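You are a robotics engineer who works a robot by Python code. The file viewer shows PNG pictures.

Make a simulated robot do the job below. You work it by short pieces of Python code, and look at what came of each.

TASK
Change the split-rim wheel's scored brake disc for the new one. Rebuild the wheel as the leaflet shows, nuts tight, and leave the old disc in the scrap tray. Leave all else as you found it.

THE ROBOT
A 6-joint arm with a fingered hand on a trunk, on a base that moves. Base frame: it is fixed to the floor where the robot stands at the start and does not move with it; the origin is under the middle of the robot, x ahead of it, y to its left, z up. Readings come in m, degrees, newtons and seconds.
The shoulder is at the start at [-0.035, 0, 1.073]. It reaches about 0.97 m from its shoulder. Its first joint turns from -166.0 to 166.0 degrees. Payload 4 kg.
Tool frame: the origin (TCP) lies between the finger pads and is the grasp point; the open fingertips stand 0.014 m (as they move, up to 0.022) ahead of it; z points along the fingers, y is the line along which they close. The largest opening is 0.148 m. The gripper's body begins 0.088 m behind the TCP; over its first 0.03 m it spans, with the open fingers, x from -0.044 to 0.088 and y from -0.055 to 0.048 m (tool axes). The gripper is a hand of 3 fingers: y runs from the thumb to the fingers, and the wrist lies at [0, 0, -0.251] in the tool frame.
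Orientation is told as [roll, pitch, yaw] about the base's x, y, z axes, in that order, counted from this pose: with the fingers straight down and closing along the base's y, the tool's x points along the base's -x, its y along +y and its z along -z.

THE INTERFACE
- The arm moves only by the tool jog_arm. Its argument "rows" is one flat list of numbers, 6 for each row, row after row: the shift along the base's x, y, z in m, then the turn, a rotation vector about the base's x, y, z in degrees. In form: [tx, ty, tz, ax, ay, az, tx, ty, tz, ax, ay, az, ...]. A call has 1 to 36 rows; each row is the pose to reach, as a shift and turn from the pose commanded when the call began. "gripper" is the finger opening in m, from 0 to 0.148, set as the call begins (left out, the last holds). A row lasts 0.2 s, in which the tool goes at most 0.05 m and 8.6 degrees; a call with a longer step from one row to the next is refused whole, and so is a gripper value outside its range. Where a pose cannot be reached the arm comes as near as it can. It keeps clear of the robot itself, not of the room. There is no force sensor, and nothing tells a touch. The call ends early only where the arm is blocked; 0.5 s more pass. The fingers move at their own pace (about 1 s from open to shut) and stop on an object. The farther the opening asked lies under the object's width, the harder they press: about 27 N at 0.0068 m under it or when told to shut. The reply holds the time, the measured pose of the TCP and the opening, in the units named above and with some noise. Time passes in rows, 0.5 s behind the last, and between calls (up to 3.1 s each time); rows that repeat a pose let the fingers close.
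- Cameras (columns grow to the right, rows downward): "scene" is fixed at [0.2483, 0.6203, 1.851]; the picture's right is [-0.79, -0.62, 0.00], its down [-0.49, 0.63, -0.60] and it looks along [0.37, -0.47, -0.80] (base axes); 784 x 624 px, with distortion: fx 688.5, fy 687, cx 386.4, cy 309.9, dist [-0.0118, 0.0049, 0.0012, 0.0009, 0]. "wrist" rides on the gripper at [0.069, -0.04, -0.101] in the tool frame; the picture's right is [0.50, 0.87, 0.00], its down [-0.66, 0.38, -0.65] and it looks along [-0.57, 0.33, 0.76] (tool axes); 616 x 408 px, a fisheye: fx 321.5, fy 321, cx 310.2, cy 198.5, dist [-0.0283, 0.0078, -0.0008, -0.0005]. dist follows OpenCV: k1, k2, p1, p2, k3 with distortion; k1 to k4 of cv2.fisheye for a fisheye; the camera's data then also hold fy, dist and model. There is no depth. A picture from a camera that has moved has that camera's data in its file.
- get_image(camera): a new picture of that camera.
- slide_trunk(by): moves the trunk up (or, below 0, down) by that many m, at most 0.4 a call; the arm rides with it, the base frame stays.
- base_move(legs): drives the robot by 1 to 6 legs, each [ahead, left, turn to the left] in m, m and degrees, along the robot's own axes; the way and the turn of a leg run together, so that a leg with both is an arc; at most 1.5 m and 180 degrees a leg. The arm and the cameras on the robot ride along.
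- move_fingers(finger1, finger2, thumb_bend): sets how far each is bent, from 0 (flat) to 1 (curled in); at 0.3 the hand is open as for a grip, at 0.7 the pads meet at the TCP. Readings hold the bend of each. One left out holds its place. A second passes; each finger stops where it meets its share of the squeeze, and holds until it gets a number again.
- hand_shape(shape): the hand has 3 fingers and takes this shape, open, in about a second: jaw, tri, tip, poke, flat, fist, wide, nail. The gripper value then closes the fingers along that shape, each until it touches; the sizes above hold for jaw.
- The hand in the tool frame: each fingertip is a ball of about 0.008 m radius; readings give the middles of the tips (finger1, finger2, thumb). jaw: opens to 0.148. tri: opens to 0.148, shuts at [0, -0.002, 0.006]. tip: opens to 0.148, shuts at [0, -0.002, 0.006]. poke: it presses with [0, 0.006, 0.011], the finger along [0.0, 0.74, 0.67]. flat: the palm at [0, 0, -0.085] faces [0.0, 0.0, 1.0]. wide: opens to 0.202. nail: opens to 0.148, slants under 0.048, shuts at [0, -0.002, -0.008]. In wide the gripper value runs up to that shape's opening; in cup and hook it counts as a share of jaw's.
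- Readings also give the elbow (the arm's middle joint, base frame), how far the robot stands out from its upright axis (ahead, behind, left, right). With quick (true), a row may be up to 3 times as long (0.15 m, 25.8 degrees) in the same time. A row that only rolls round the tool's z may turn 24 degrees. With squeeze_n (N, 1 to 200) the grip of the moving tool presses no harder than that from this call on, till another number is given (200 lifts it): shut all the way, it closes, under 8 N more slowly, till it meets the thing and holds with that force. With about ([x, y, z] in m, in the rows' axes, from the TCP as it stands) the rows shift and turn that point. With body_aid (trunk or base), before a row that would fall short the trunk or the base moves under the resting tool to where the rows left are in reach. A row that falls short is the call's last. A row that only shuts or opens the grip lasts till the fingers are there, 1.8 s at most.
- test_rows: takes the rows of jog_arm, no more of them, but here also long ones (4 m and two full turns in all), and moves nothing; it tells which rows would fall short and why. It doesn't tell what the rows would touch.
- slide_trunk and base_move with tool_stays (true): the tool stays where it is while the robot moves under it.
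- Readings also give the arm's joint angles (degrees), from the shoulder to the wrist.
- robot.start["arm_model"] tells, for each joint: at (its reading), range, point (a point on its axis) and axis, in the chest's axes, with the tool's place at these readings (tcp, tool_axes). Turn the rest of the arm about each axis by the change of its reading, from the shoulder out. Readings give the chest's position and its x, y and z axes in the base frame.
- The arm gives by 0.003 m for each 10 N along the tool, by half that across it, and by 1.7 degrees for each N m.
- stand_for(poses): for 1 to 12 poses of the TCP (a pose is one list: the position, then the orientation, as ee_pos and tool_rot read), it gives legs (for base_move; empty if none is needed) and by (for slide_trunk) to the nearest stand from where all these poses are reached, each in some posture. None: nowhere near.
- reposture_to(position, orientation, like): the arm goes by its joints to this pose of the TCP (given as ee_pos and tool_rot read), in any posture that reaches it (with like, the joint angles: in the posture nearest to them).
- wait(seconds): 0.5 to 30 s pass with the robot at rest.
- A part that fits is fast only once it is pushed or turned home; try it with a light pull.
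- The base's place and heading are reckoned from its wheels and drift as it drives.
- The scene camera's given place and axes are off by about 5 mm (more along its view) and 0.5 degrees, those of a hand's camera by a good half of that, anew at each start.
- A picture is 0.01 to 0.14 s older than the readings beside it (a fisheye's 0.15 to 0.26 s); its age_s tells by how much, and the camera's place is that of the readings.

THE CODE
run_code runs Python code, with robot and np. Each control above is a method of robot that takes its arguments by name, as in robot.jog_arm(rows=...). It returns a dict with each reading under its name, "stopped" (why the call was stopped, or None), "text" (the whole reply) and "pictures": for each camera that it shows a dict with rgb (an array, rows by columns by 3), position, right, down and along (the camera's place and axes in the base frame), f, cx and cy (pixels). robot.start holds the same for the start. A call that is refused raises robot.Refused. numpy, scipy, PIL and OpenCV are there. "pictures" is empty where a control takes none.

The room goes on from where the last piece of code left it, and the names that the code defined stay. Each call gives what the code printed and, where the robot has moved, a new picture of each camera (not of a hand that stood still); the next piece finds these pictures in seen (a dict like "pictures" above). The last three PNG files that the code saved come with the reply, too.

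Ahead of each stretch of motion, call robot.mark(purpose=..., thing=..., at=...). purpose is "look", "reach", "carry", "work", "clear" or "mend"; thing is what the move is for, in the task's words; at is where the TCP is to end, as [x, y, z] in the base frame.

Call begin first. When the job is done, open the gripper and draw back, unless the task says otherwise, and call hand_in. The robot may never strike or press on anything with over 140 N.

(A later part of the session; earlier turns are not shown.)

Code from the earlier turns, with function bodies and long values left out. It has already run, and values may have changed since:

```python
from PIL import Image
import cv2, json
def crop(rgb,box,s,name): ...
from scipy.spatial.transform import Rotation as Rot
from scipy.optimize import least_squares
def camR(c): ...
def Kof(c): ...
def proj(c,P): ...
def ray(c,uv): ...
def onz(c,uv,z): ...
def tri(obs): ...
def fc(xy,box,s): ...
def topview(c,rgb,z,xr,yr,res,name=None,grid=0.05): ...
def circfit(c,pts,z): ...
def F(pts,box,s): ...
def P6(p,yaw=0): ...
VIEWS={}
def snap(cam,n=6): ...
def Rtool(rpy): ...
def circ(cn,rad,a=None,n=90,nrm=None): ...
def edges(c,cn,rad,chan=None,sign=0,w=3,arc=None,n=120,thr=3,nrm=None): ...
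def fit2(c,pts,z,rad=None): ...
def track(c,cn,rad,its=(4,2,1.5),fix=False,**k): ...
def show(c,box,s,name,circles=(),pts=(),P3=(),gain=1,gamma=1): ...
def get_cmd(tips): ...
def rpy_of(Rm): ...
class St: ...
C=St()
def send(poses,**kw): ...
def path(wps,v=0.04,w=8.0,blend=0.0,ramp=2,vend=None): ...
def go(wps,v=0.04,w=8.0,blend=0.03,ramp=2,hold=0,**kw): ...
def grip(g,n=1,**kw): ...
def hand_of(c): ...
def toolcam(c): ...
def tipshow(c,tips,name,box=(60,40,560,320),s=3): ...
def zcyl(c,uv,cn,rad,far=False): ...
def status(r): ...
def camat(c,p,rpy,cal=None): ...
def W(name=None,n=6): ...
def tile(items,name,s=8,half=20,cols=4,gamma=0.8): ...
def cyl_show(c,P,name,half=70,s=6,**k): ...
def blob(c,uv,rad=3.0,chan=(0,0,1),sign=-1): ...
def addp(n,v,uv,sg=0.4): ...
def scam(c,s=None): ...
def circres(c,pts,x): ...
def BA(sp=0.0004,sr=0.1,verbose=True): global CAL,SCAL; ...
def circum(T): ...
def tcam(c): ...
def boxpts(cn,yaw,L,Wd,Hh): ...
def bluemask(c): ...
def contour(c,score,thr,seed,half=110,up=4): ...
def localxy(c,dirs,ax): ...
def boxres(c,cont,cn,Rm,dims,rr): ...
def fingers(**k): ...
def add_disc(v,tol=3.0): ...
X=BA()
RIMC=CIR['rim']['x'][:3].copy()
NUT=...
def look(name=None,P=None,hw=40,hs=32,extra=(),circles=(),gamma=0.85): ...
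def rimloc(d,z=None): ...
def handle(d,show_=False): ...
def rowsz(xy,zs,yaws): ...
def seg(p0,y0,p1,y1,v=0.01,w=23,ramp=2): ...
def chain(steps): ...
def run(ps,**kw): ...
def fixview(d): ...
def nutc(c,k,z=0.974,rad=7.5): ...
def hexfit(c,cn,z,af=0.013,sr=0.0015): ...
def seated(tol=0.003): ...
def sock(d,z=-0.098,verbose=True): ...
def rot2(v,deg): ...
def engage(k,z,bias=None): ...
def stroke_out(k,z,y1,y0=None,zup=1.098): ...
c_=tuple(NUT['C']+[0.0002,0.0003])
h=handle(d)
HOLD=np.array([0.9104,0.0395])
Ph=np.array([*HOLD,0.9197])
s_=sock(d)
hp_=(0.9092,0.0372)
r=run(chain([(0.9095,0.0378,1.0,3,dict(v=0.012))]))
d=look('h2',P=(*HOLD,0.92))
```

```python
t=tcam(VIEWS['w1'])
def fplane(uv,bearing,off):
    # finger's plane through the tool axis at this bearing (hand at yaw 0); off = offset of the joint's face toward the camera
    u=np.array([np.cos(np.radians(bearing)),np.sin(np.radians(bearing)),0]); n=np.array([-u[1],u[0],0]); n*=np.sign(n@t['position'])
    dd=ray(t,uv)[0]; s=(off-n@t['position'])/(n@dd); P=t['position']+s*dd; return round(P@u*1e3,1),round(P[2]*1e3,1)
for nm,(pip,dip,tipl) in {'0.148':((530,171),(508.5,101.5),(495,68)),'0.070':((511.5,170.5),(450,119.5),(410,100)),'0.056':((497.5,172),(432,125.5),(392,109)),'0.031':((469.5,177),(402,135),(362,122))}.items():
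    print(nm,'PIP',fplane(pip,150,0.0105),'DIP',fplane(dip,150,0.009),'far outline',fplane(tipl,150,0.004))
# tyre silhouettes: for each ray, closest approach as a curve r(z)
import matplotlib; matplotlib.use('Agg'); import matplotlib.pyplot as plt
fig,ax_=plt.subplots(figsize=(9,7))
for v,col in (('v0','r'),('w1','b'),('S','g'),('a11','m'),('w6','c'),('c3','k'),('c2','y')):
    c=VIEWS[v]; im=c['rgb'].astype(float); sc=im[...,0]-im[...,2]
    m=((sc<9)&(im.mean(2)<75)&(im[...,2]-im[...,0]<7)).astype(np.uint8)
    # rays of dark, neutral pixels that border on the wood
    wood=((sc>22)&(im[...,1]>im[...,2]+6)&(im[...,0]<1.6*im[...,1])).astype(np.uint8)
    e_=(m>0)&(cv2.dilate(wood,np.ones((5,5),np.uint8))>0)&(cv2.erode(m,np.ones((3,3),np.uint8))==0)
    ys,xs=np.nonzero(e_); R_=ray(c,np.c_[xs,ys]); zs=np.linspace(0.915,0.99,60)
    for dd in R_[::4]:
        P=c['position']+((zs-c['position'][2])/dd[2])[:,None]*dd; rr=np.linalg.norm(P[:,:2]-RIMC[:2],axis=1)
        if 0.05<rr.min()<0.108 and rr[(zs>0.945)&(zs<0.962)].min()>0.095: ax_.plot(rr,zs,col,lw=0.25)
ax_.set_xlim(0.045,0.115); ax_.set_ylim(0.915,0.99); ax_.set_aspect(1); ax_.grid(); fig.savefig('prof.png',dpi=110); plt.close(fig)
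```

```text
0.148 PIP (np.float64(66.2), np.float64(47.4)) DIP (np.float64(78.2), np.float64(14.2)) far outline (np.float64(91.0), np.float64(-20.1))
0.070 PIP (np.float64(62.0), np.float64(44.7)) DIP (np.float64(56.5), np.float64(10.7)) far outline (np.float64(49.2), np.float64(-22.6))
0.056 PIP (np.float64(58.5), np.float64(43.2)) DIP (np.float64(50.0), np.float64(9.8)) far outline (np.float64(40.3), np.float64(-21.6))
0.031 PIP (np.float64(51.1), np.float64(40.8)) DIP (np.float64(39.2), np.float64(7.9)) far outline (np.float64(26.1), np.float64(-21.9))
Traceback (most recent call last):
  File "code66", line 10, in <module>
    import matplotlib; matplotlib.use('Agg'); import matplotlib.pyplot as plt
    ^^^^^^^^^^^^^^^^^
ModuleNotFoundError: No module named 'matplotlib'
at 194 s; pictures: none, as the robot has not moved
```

```python
robot.mark(purpose='clear',thing='socket wrench',at=[0.9095,0.0378,1.04])
r=run(chain([(0.9095,0.0378,0.9987,3)]))
r=grip(0.062)
robot.mark(purpose='reach',thing='upper rim half',at=[0.5823,-0.0147,0.99])
r=go([(0.9095,0.0378,1.042,3),(0.80,0.02,1.055,10),(*RIMC[:2],1.035,21.9)],blend=0.02)
r=robot.hand_shape(shape='flat'); C.r=r; status(r); print(r['fingertips'],r['shape'])
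```

```text
t 194.9 cmd [0.9095 0.0378 0.9987] [0. 0. 3.] | cam err mm [1.5 0.4 1.1] deg [0.14 0.05 0.23] rd [-0.1  1.6  0.1] | w 0.0146 [0.64, 0.63, 0.7] j7 -103.6 
t 196.2 cmd [0.9095 0.0378 0.9987] [0. 0. 3.] | cam err mm [1.6 0.4 1.4] deg [0.14 0.01 0.23] rd [-0.1  1.6  0.4] | w 0.0622 [0.53, 0.53, 0.53] j7 -103.6 
t 198.9 cmd [ 0.5823 -0.0147  1.035 ] [ 0.   0.  21.9] | cam err mm [1.5 1.  0.7] deg [ 0.24 -0.09  0.14] rd [-0.6  0.   0.7] | w 0.0617 [0.53, 0.53, 0.53] j7 -143.6 
t 199.8 cmd [ 0.5823 -0.0147  1.035 ] [ 0.   0.  21.9] | cam err mm [1.7 1.  0.8] deg [0.23 0.04 0.12] rd [-0.4  0.   0.8] | w 0.0002 [0.6, 0.6, 0.79] j7 -143.4 
[[0.0155, 0.0139, 0.0155], [-0.0174, 0.0092, 0.0144], [0.0001, 0.0318, -0.0094]] flat
at 200 s; pictures: scene, wrist
```

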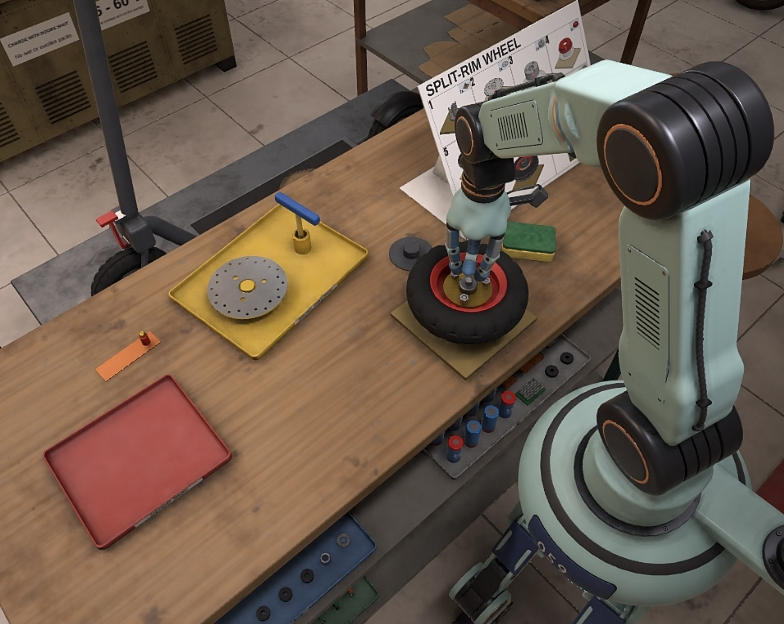

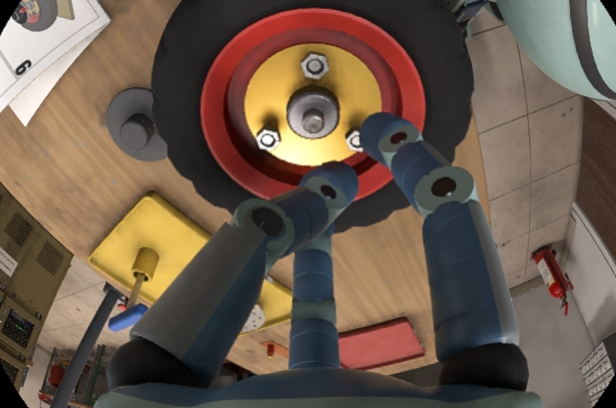

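```python
d=W('f1',10); d['S']=scam(snap('scene',8))
def silplot(views,cn,rlim,zlim,name,sc=12000,keep=None):
    Wd=int((rlim[1]-rlim[0])*sc); Hh=int((zlim[1]-zlim[0])*sc); im=np.full((Hh,Wd,3),255,np.uint8)
    T=lambda r_,z:np.c_[(np.atleast_1d(r_)-rlim[0])*sc,(zlim[1]-np.atleast_1d(z))*sc].astype(np.int32)
    for r_ in np.arange(np.ceil(rlim[0]*100)/100,rlim[1],0.01): x=T(r_,0)[0,0]; cv2.line(im,(x,0),(x,Hh),(210,210,210)); cv2.putText(im,'%d'%round(r_*1e3),(x+2,12),0,0.45,(0,0,0))
    for z in np.arange(np.ceil(zlim[0]*100)/100,zlim[1],0.01): y=T(0,z)[0,1]; cv2.line(im,(0,y),(Wd,y),(210,210,210)); cv2.putText(im,'%d'%round(z*1e3),(2,y-2),0,0.45,(0,0,0))
    for c,pts,col in views:
        zs=np.linspace(*zlim,200)
        for dd in ray(c,pts):
            P=c['position']+((zs-c['position'][2])/dd[2])[:,None]*dd; rr=np.linalg.norm(P[:,:2]-cn[:2],axis=1)
            if keep is None or keep(rr,zs): cv2.polylines(im,[T(np.clip(rr,0,0.5),zs)],False,col,1,cv2.LINE_AA)
    Image.fromarray(im).save(name)
vs=[]
for v,col in (('v0',(255,0,0)),('w1',(0,0,255)),('S',(0,160,0)),('f1',(200,0,200)),('c3',(0,0,0)),('c2',(200,150,0))):
    c=VIEWS[v]; im=c['rgb'].astype(float); sc=im[...,0]-im[...,2]
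    m=((sc<12)&(im.mean(2)<75)&(im[...,2]-im[...,0]<7)).astype(np.uint8)
    wood=((sc>22)&(im[...,1]>im[...,2]+6)&(im[...,0]<1.6*im[...,1])).astype(np.uint8)
    e_=(m>0)&(cv2.dilate(wood,np.ones((5,5),np.uint8))>0)&(cv2.erode(m,np.ones((3,3),np.uint8))==0)
    ys,xs=np.nonzero(e_); vs.append((c,np.c_[xs,ys][::5],col))
silplot(vs,RIMC,(0.04,0.12),(0.915,0.995),'prof.png',keep=lambda rr,zs:rr.min()<0.108 and rr[(zs>0.945)&(zs<0.962)].min()>0.095)
show(VIEWS['c2'],(0,0,230,170),5,'a.png',gain=2.2,gamma=0.8,circles=[(RIMC,0.0627)])
show(VIEWS['w1'],(160,265,300,375),9,'b.png',gain=2,gamma=0.8,circles=[(RIMC,0.0627),((*RIMC[:2],0.9695),0.051),((*RIMC[:2],0.9643),0.0403)])
```

```text
at 200 s; pictures: prof.png, a.png, b.png
```

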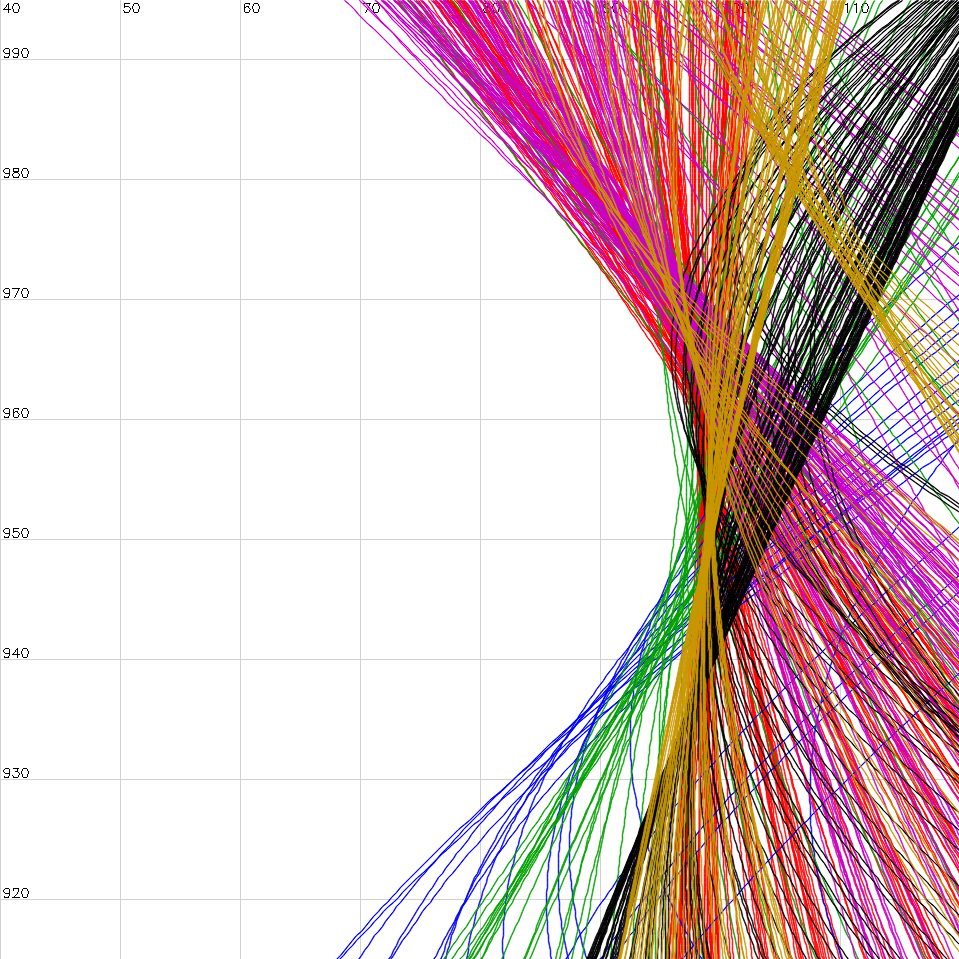

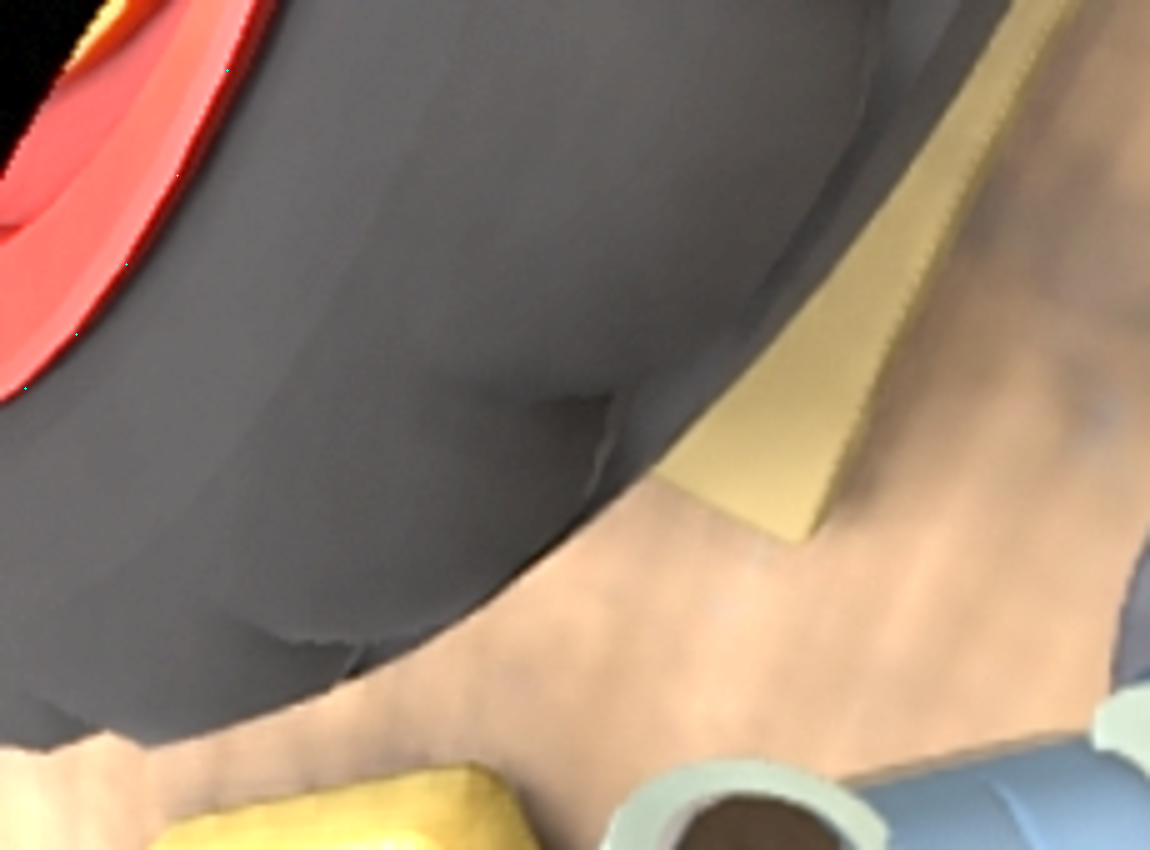

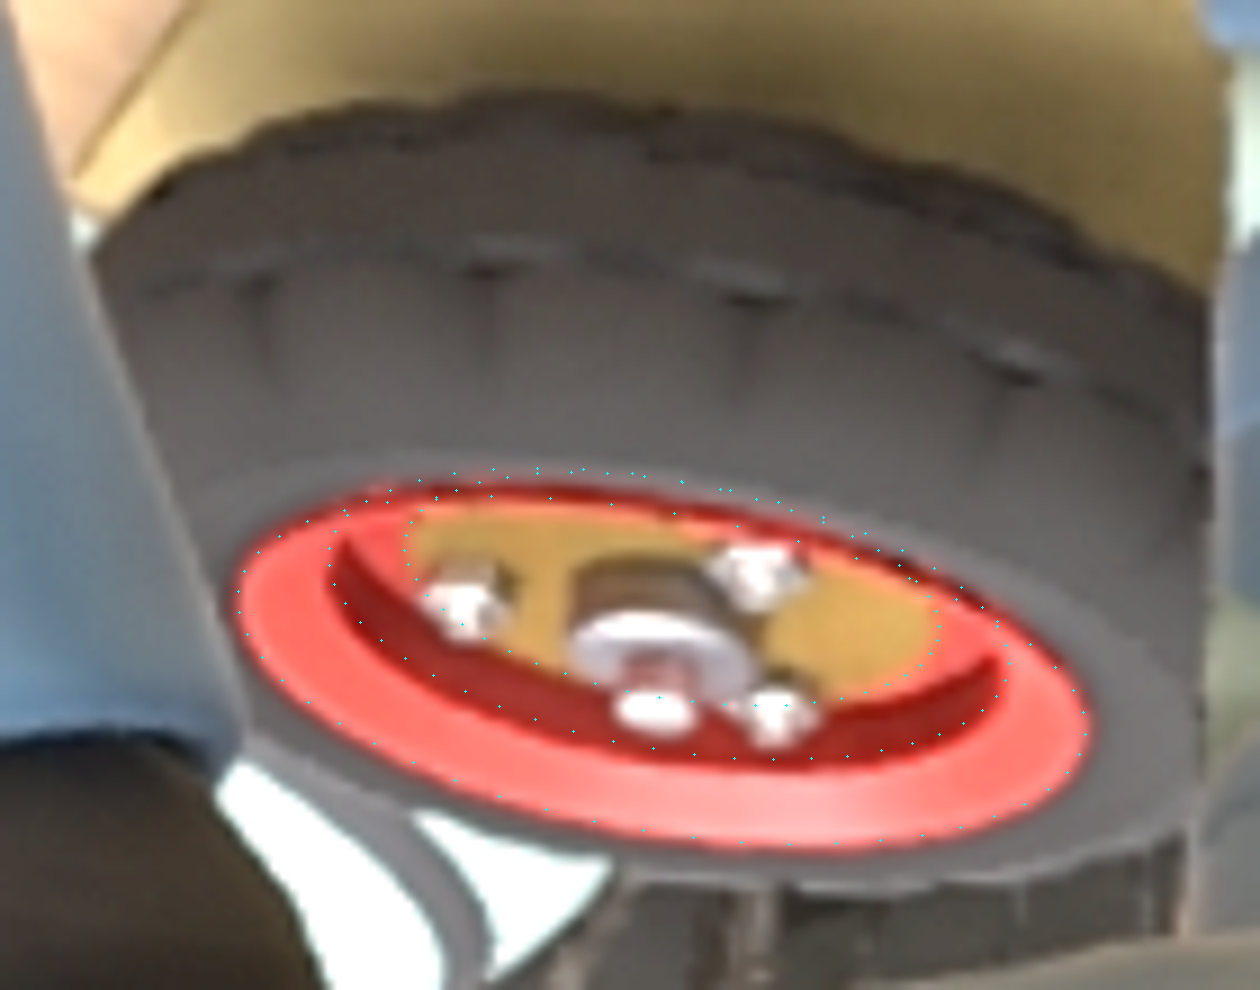

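```python
robot.mark(purpose='reach',thing='tyre with the upper rim half',at=[0.5823,-0.0147,0.945])
r=robot.hand_shape(shape='wide'); C.r=r; status(r); print(r['fingertips'],r['shape'])
```

```text
t 200.7 cmd [ 0.5823 -0.0147  1.035 ] [ 0.   0.  21.9] | cam err mm [1.7 1.  0.8] deg [0.23 0.04 0.12] rd [-0.3  0.   0.9] | w 0.1955 [0.07, 0.07, 0.05] j7 -143.4 
[[0.093, 0.0543, -0.0103], [-0.0933, 0.0533, -0.0096], [-0.0004, -0.105, -0.0095]] wide
at 201 s; pictures: scene, wrist
```

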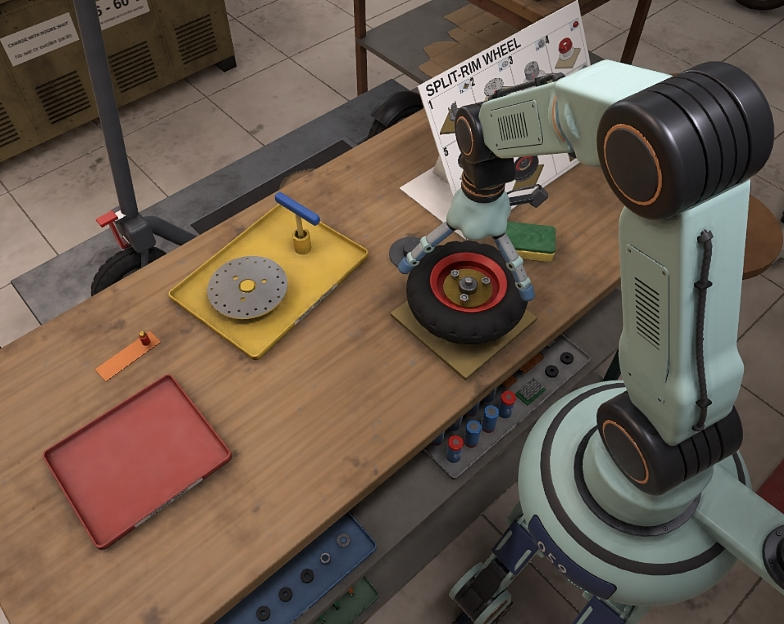

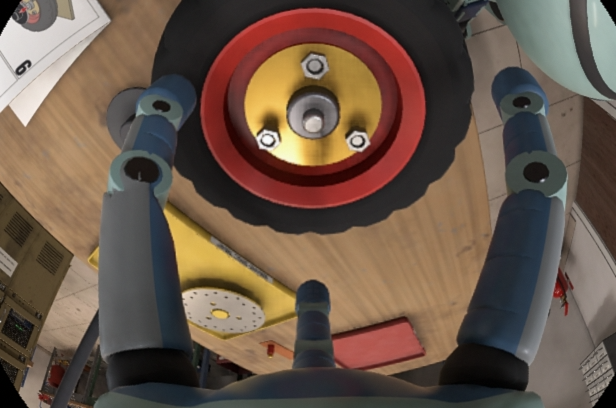

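```python
d=W('f2',6); s=scam(snap('scene',8)); d['S']=s
show(s,(385,190,555,330),7,'a.png',gamma=0.8)
show(d,(400,40,616,390),3,'b.png',gamma=0.7)
```

```text
at 201 s; pictures: a.png, b.png
```

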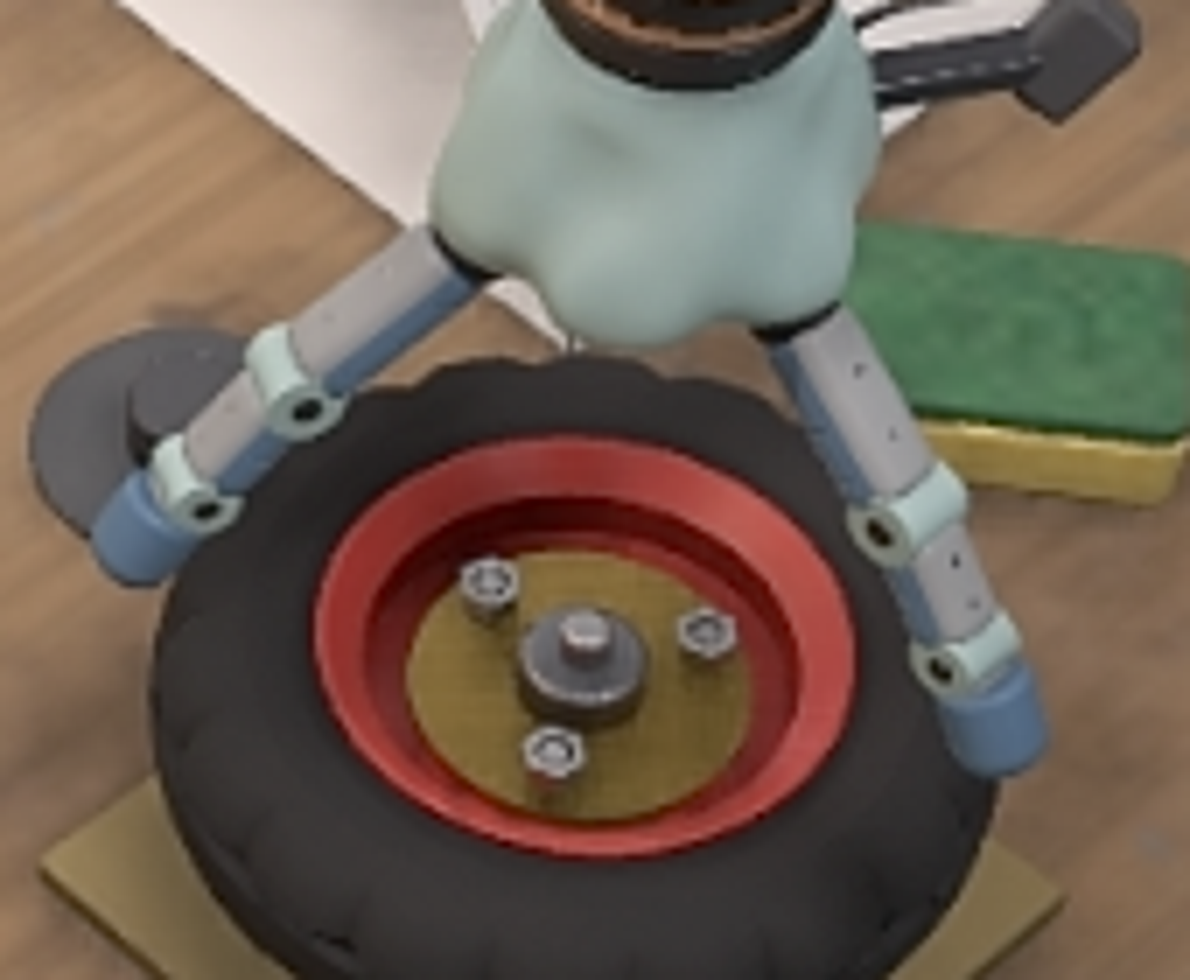

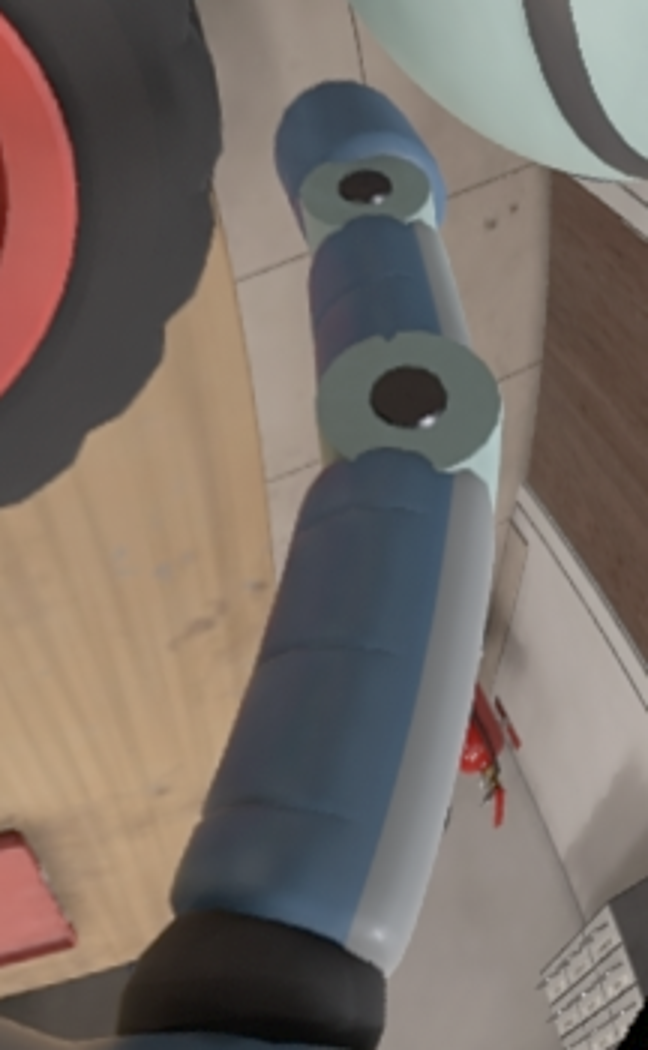

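```python
def fplane2(c,uv,bearing,off):
    u=np.array([np.cos(np.radians(bearing)),np.sin(np.radians(bearing)),0]); n=np.array([-u[1],u[0],0]); o=c['position']-C.p; n*=np.sign(n@o)
    dd=ray(c,uv)[0]; s_=(off-n@o)/(n@dd); P=o+s_*dd; return float(round(P@u*1e3,1)),float(round(P[2]*1e3,1))
bx=(385,190)
for bg,pts in ((51.9,[(305,410),(205,511),(135,548)]),(171.9,[(878,533),(940,668),(998,735)])):
    print([fplane2(s,fc(p,bx,7),bg,o) for p,o in zip(pts,(0.0105,0.009,0))])
print([fplane2(d,fc(p,(400,40),3),171.9,o) for p,o in (((408,397),0.0105),((364,186),0.009))])
```

```text
[(76.5, 55.9), (96.8, 27.2), (109.6, 8.1)]
[(76.2, 56.5), (97.0, 29.5), (109.3, 10.3)]
[(67.3, 48.5), (81.8, 17.0)]
at 201 s; pictures: none, as the robot has not moved
```

```python
r=go([(*RIMC[:2],0.956,21.9)],v=0.025,ramp=3,hold=1); print(r['fingertips'])
d=W('t0'); rimloc(d)
r=grip(0.0); print(r['fingertips'])
```

```text
t 202.3 cmd [ 0.5823 -0.0147  0.956 ] [ 0.   0.  21.9] | cam err mm [ 0.5  0.4 -0. ] deg [0.33 0.05 0.16] rd [-1.6 -1.7  0.3] | w 0.2017 [0.05, 0.04, 0.0] j7 -145.9 
[[0.0949, 0.0552, -0.012], [-0.0958, 0.0553, -0.0116], [0.0, -0.1091, -0.0142]]
rim seen [ 0.5834 -0.0138  0.9777] hand off (mm) [-1.1 -1.   2.6] res 0.00022 120
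t 203.4 cmd [ 0.5823 -0.0147  0.956 ] [ 0.   0.  21.9] | cam err mm [ 0.3 -0.   2.7] deg [0.45 0.05 0.22] rd [-2.1 -0.8  3.3] | w 0.1946 [0.11, 0.08, 0.03] j7 -146.0 
[[0.0899, 0.0521, -0.0068], [-0.0914, 0.053, -0.0095], [-0.0002, -0.1039, -0.0101]]
at 203 s; pictures: scene, wrist
```

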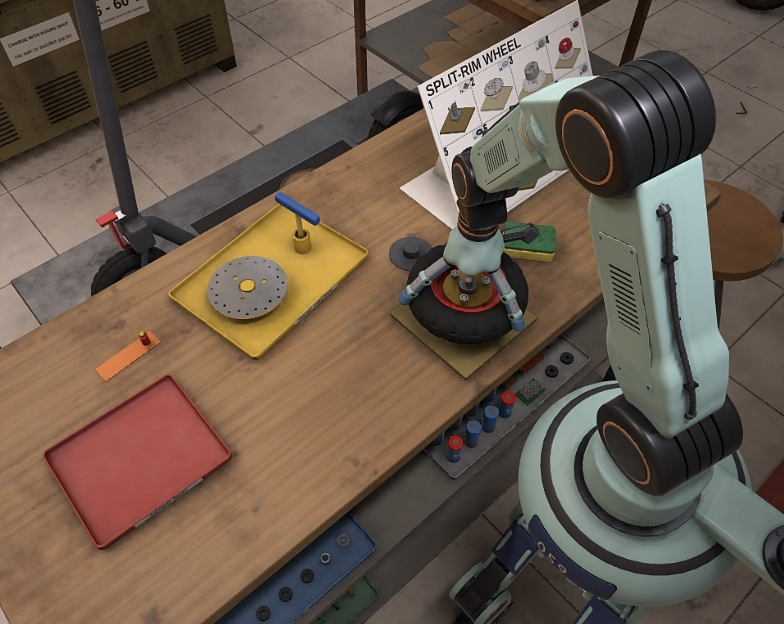

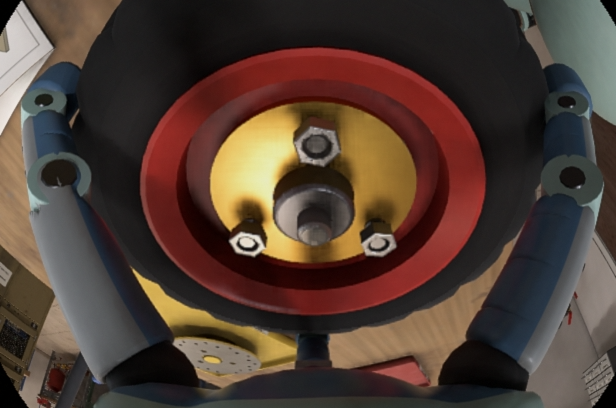

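```python
def rimhand(d,z0=0.021,verbose=True):
    """rim's top edge in the hand frame (yaw 0 axes), with its tilt"""
    t=tcam(d); pv,cn,rad,md,n=track(t,[0,0,z0],0.0627,its=(12,5,2),chan=(1,0,0),sign=-1,thr=6)
    R_=ray(t,pv)
    def f(x):
        nn=np.array([x[3],x[4],1.]); s_=((x[:3]-t['position'])@nn)/(R_@nn); return np.linalg.norm(t['position']+R_*s_[:,None]-x[:3],axis=1)-0.0627
    q=least_squares(f,[cn[0],cn[1],z0,0,0],loss='cauchy',f_scale=1e-4,x_scale=[1e-3]*3+[1e-2]*2)
    if verbose: print('rim in hand mm',(q.x[:3]*1e3).round(2),'tilt deg',np.degrees(q.x[3:]).round(2),'res',(np.median(abs(q.fun))*1e3).round(3),n)
    return q.x
d=W('t1',10); d['S']=scam(snap('scene',8)); rimhand(VIEWS['t0'],0.024); rimhand(d)
show(d,(190,80,440,290),5,'a.png')
robot.mark(purpose='carry',thing='tyre with the upper rim half, ring and nuts',at=[0.64,0.25,0.91])
r=go([(*RIMC[:2],0.968,21.9)],v=0.003,hold=1); print(r['fingertips'])
d=W('t2'); rimhand(d); show(d,(190,80,440,290),5,'b.png')
```

```text
rim in hand mm [ 1.2   0.85 21.8 ] tilt deg [-0.16  0.57] res 0.042 120
rim in hand mm [ 2.33  1.06 23.51] tilt deg [-0.01  0.68] res 0.044 120
t 205.1 cmd [ 0.5823 -0.0147  0.968 ] [ 0.   0.  21.9] | cam err mm [1.6 0.4 0.7] deg [0.18 0.01 0.08] rd [ 0.  -0.6  0.3] | w 0.1926 [0.13, 0.11, 0.06] j7 -145.4 
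[[0.089, 0.05, -0.0062], [-0.0903, 0.0516, -0.0069], [-0.0001, -0.1024, -0.0078]]
rim in hand mm [ 1.63  0.82 13.89] tilt deg [0.21 0.41] res 0.045 120
at 205 s; pictures: scene, wrist, a.png, b.png
```

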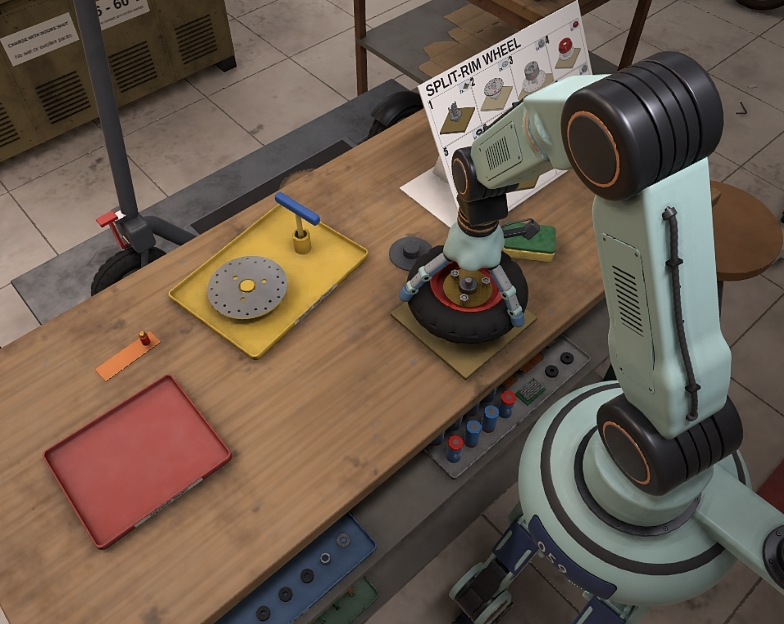

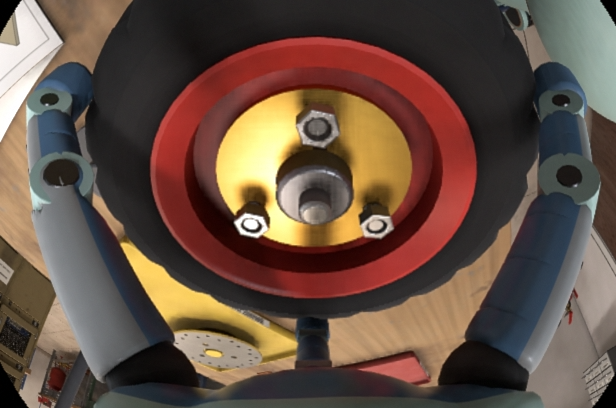

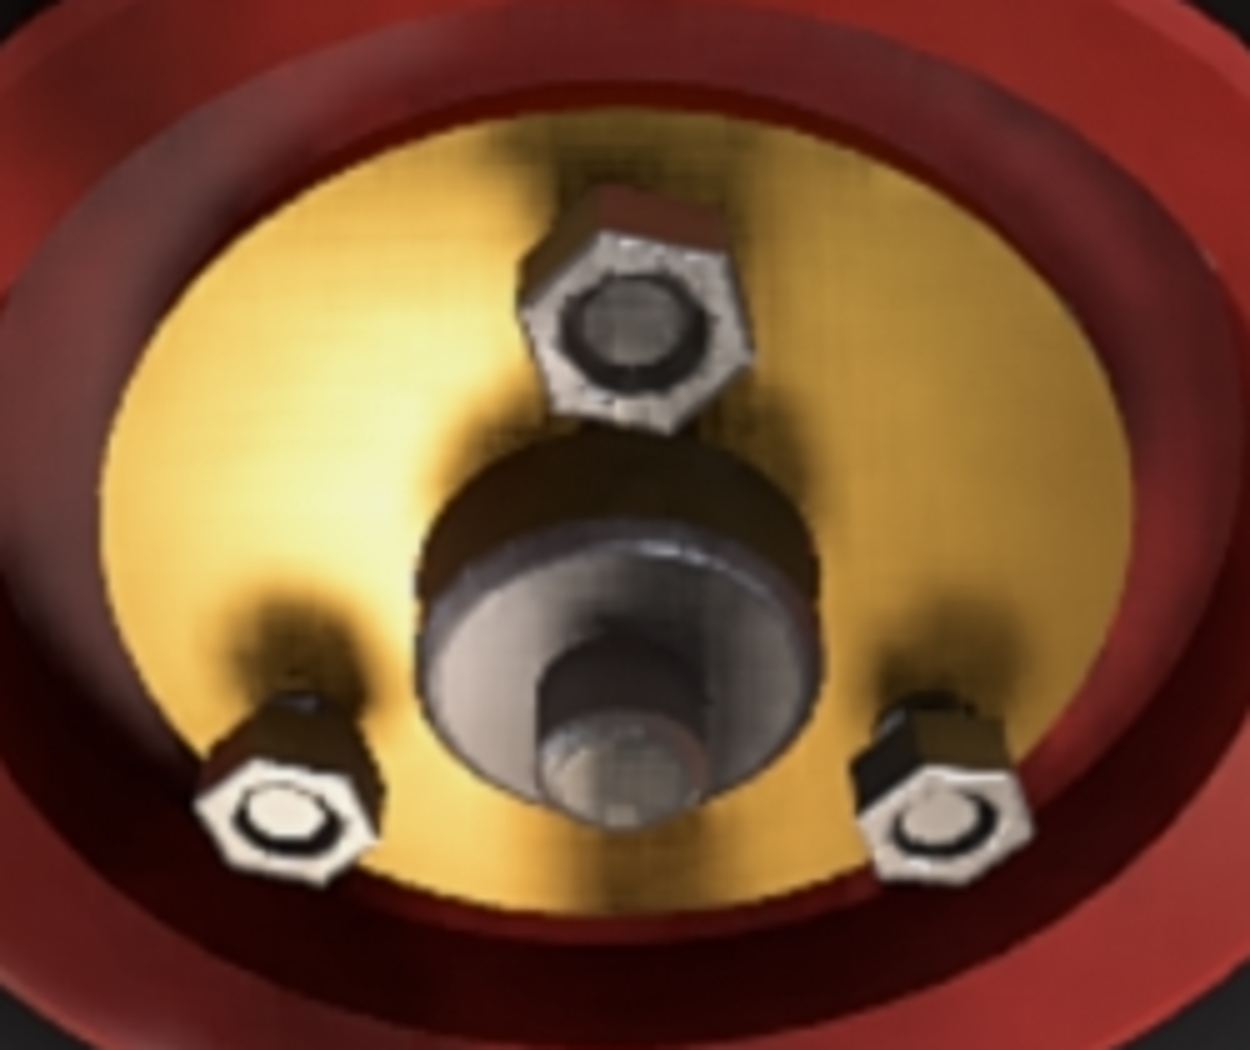

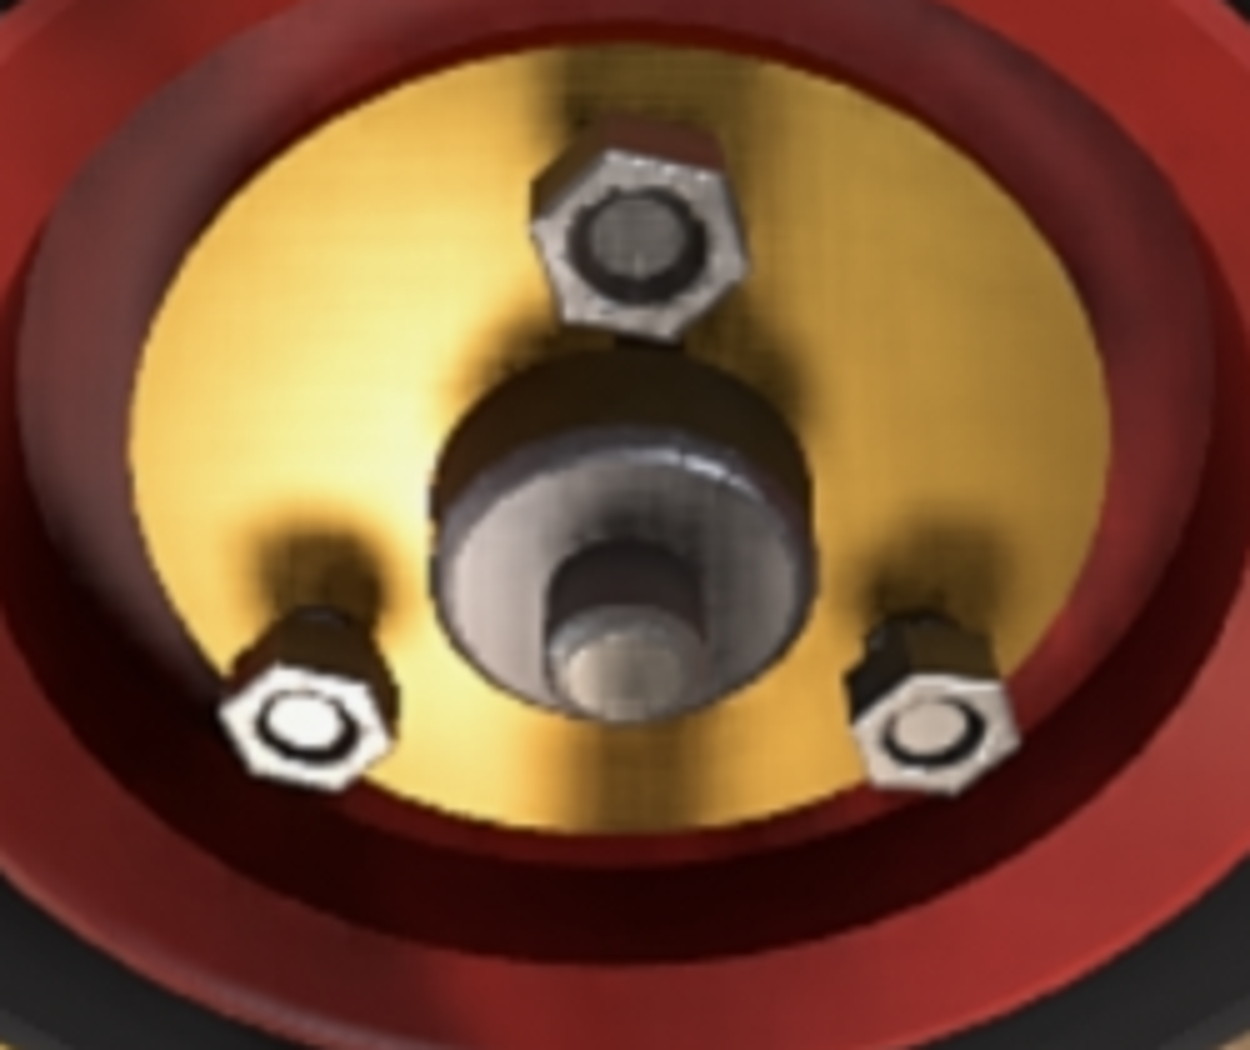

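```python
d=W('t2b'); rimhand(d)
r=robot.wait(seconds=0.5); C.r=r; status(r); print(r['fingertips'])
d=W('t2c',10); rimhand(d); rimloc(d)
s=scam(snap('scene',8)); show(s,(385,220,555,360),7,'a.png',gamma=0.7)
```

```text
rim in hand mm [ 1.63  0.82 13.89] tilt deg [0.22 0.41] res 0.042 120
t 205.6 cmd [ 0.5823 -0.0147  0.968 ] [ 0.   0.  21.9] | cam err mm [1.4 0.4 0.9] deg [ 0.12 -0.01  0.09] rd [ 0.  -0.6  0.5] | w 0.1902 [0.13, 0.12, 0.07] j7 -145.4 
[[0.0887, 0.0504, -0.0078], [-0.0896, 0.0516, -0.007], [0.0001, -0.1008, -0.0074]]
rim in hand mm [ 1.57  0.73 13.27] tilt deg [0.13 0.4 ] res 0.045 120
rim seen [ 0.5836 -0.0136  0.981 ] hand off (mm) [-1.3 -1.1 -0.7] res 0.00015 120
at 206 s; pictures: scene, wrist, a.png
```

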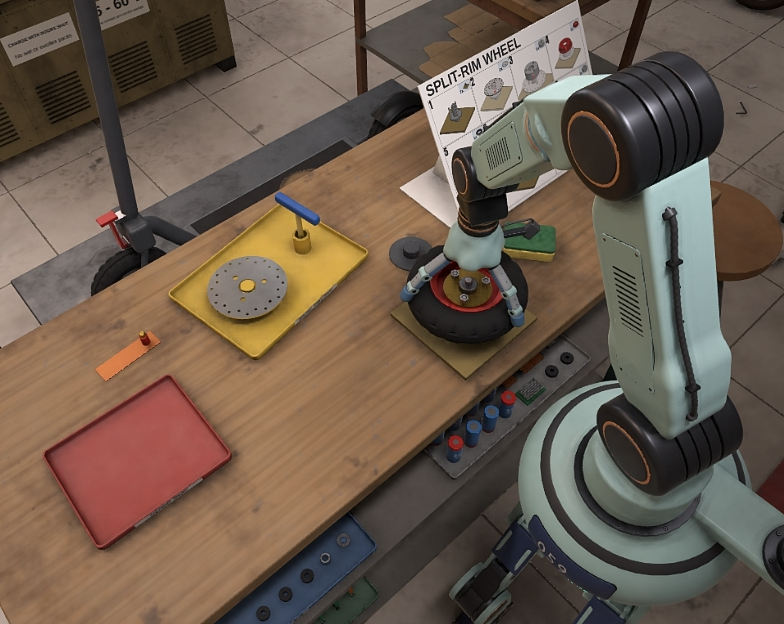

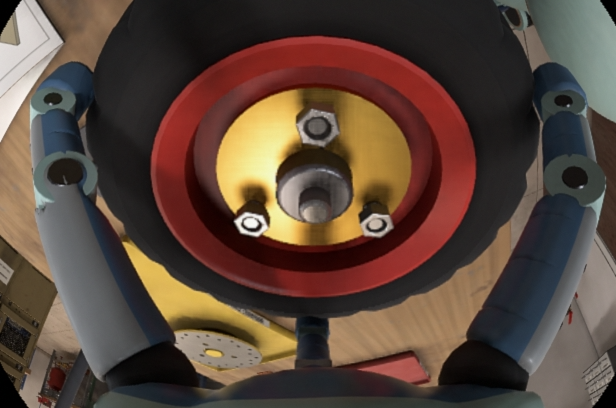

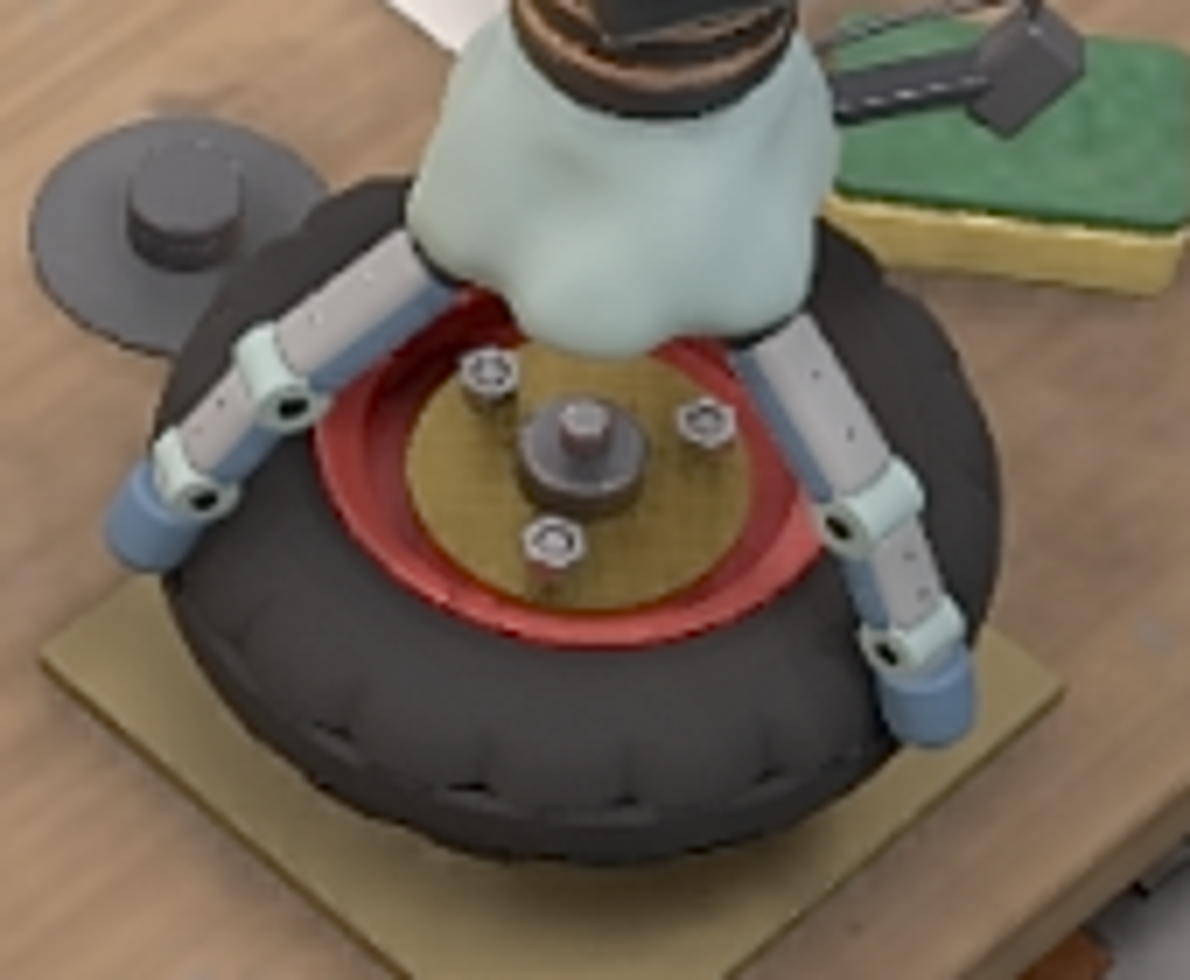

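```python
AZ=51.9; U=np.array([np.cos(np.radians(AZ)),np.sin(np.radians(AZ)),0]); TT=np.array([-U[1],U[0],0]); EZ=np.array([0,0,1.])
def pose6(p,rpy): return (*p,rpy[2],rpy[0],rpy[1])
def pinch_pose(cn,zoff=0,al=28,rho=0.043,rT=0.0428,zT=0.978):
    rpy=np.array([-al,0,AZ-90]); Rm=Rtool(rpy); T=np.r_[cn[:2],zT+zoff]+rT*U
    return T+rho*Rm[:,1]-0.0057*Rm[:,2],rpy,Rm
gp,grpy,gR=pinch_pose(RIMC); print(gp,grpy)
pre=gp-0.045*gR[:,2]
def test(p,rpy):
    rv=Rot.from_matrix(Rtool(rpy)@Rtool(C.rpy).T).as_rotvec(degrees=True); print(robot.test_rows(rows=list(map(float,np.r_[np.array(p)-C.p,rv])))['text'])
test(gp,grpy); test(gp+[0.05,0.26,0.07],grpy); test(gp+[0.05,0.26,-0.05],grpy)
robot.mark(purpose='mend',thing='tyre with the upper rim half',at=[float(v) for v in gp])
r=go([(*RIMC[:2],1.02,18)],gripper=0.202,v=0.03)
r=go([pose6(pre+[-0.015,-0.02,0.025],(-14,0,-15)),pose6(pre,grpy)],gripper=0.088,v=0.03,hold=3); print(r['fingertips'])
```

```text
[0.6338 0.0509 0.9628] [-28.    0.  -38.1]
every row is in reach
fingertips at the last pose, as now bent (base frame): [[0.594, 0.142, 0.946], [0.734, 0.034, 0.945], [0.581, -0.016, 1.017]]
every row is in reach
fingertips at the last pose, as now bent (base frame): [[0.644, 0.402, 1.016], [0.784, 0.294, 1.015], [0.631, 0.244, 1.087]]
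every row is in reach
fingertips at the last pose, as now bent (base frame): [[0.644, 0.402, 0.896], [0.784, 0.294, 0.895], [0.631, 0.244, 0.967]]
t 206.7 cmd [ 0.5823 -0.0147  1.02  ] [ 0.  0. 18.] | cam err mm [ 1.9  1.2 -0.1] deg [-0.14 -0.34  0.  ] rd [ 0.5  0.9 -0.7] | w 0.2022 [0.04, 0.04, 0.0] j7 -139.8 
t 209.3 cmd [0.6468 0.0675 1.0026] [-28.    0.  -38.1] | cam err mm [ 1.7 -0.  -0.4] deg [0.14 0.01 0.13] rd [-0.5  1.2  0.7] | w 0.0874 [0.47, 0.46, 0.46] j7 -42.7 
[[0.0456, 0.0262, 0.0064], [-0.0436, 0.0258, 0.0058], [-0.0001, -0.0514, 0.0066]]
at 209 s; pictures: scene, wrist
```

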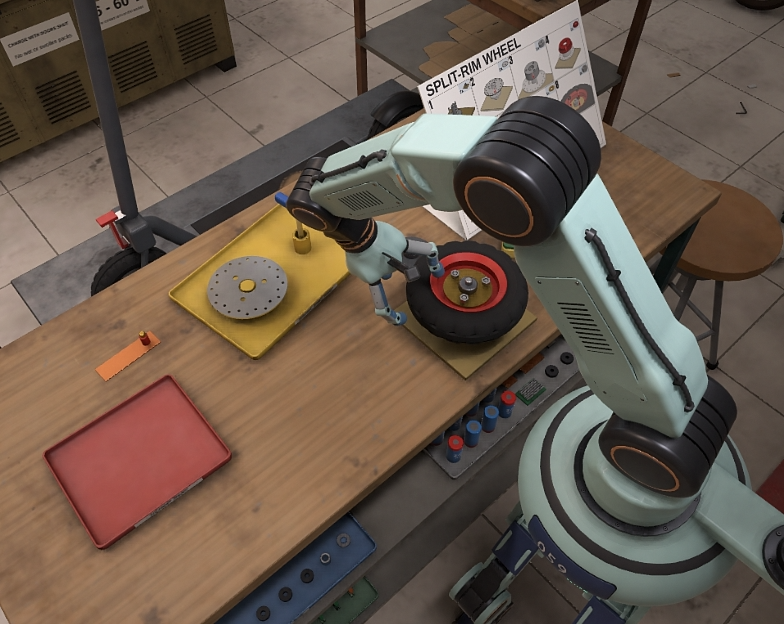

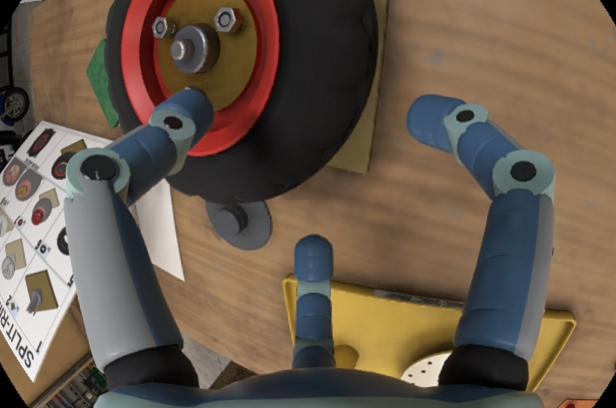

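```python
d=W('p1',10); d['S']=scam(snap('scene',8))
show(d,(90,0,390,290),4,'a.png',circles=[(RIMC,0.0627),((*RIMC[:2],0.9643),0.0403),((*RIMC[:2],0.971),0.0505)],P3=[X['pin'],X['sheet'],X['plateFL']],gamma=0.8)
rimloc(d)
```

```text
rim seen [ 0.5825 -0.0165  0.9821] hand off (mm) [-0.2  1.8 -1.8] res 9e-05 65
at 209 s; pictures: a.png
```

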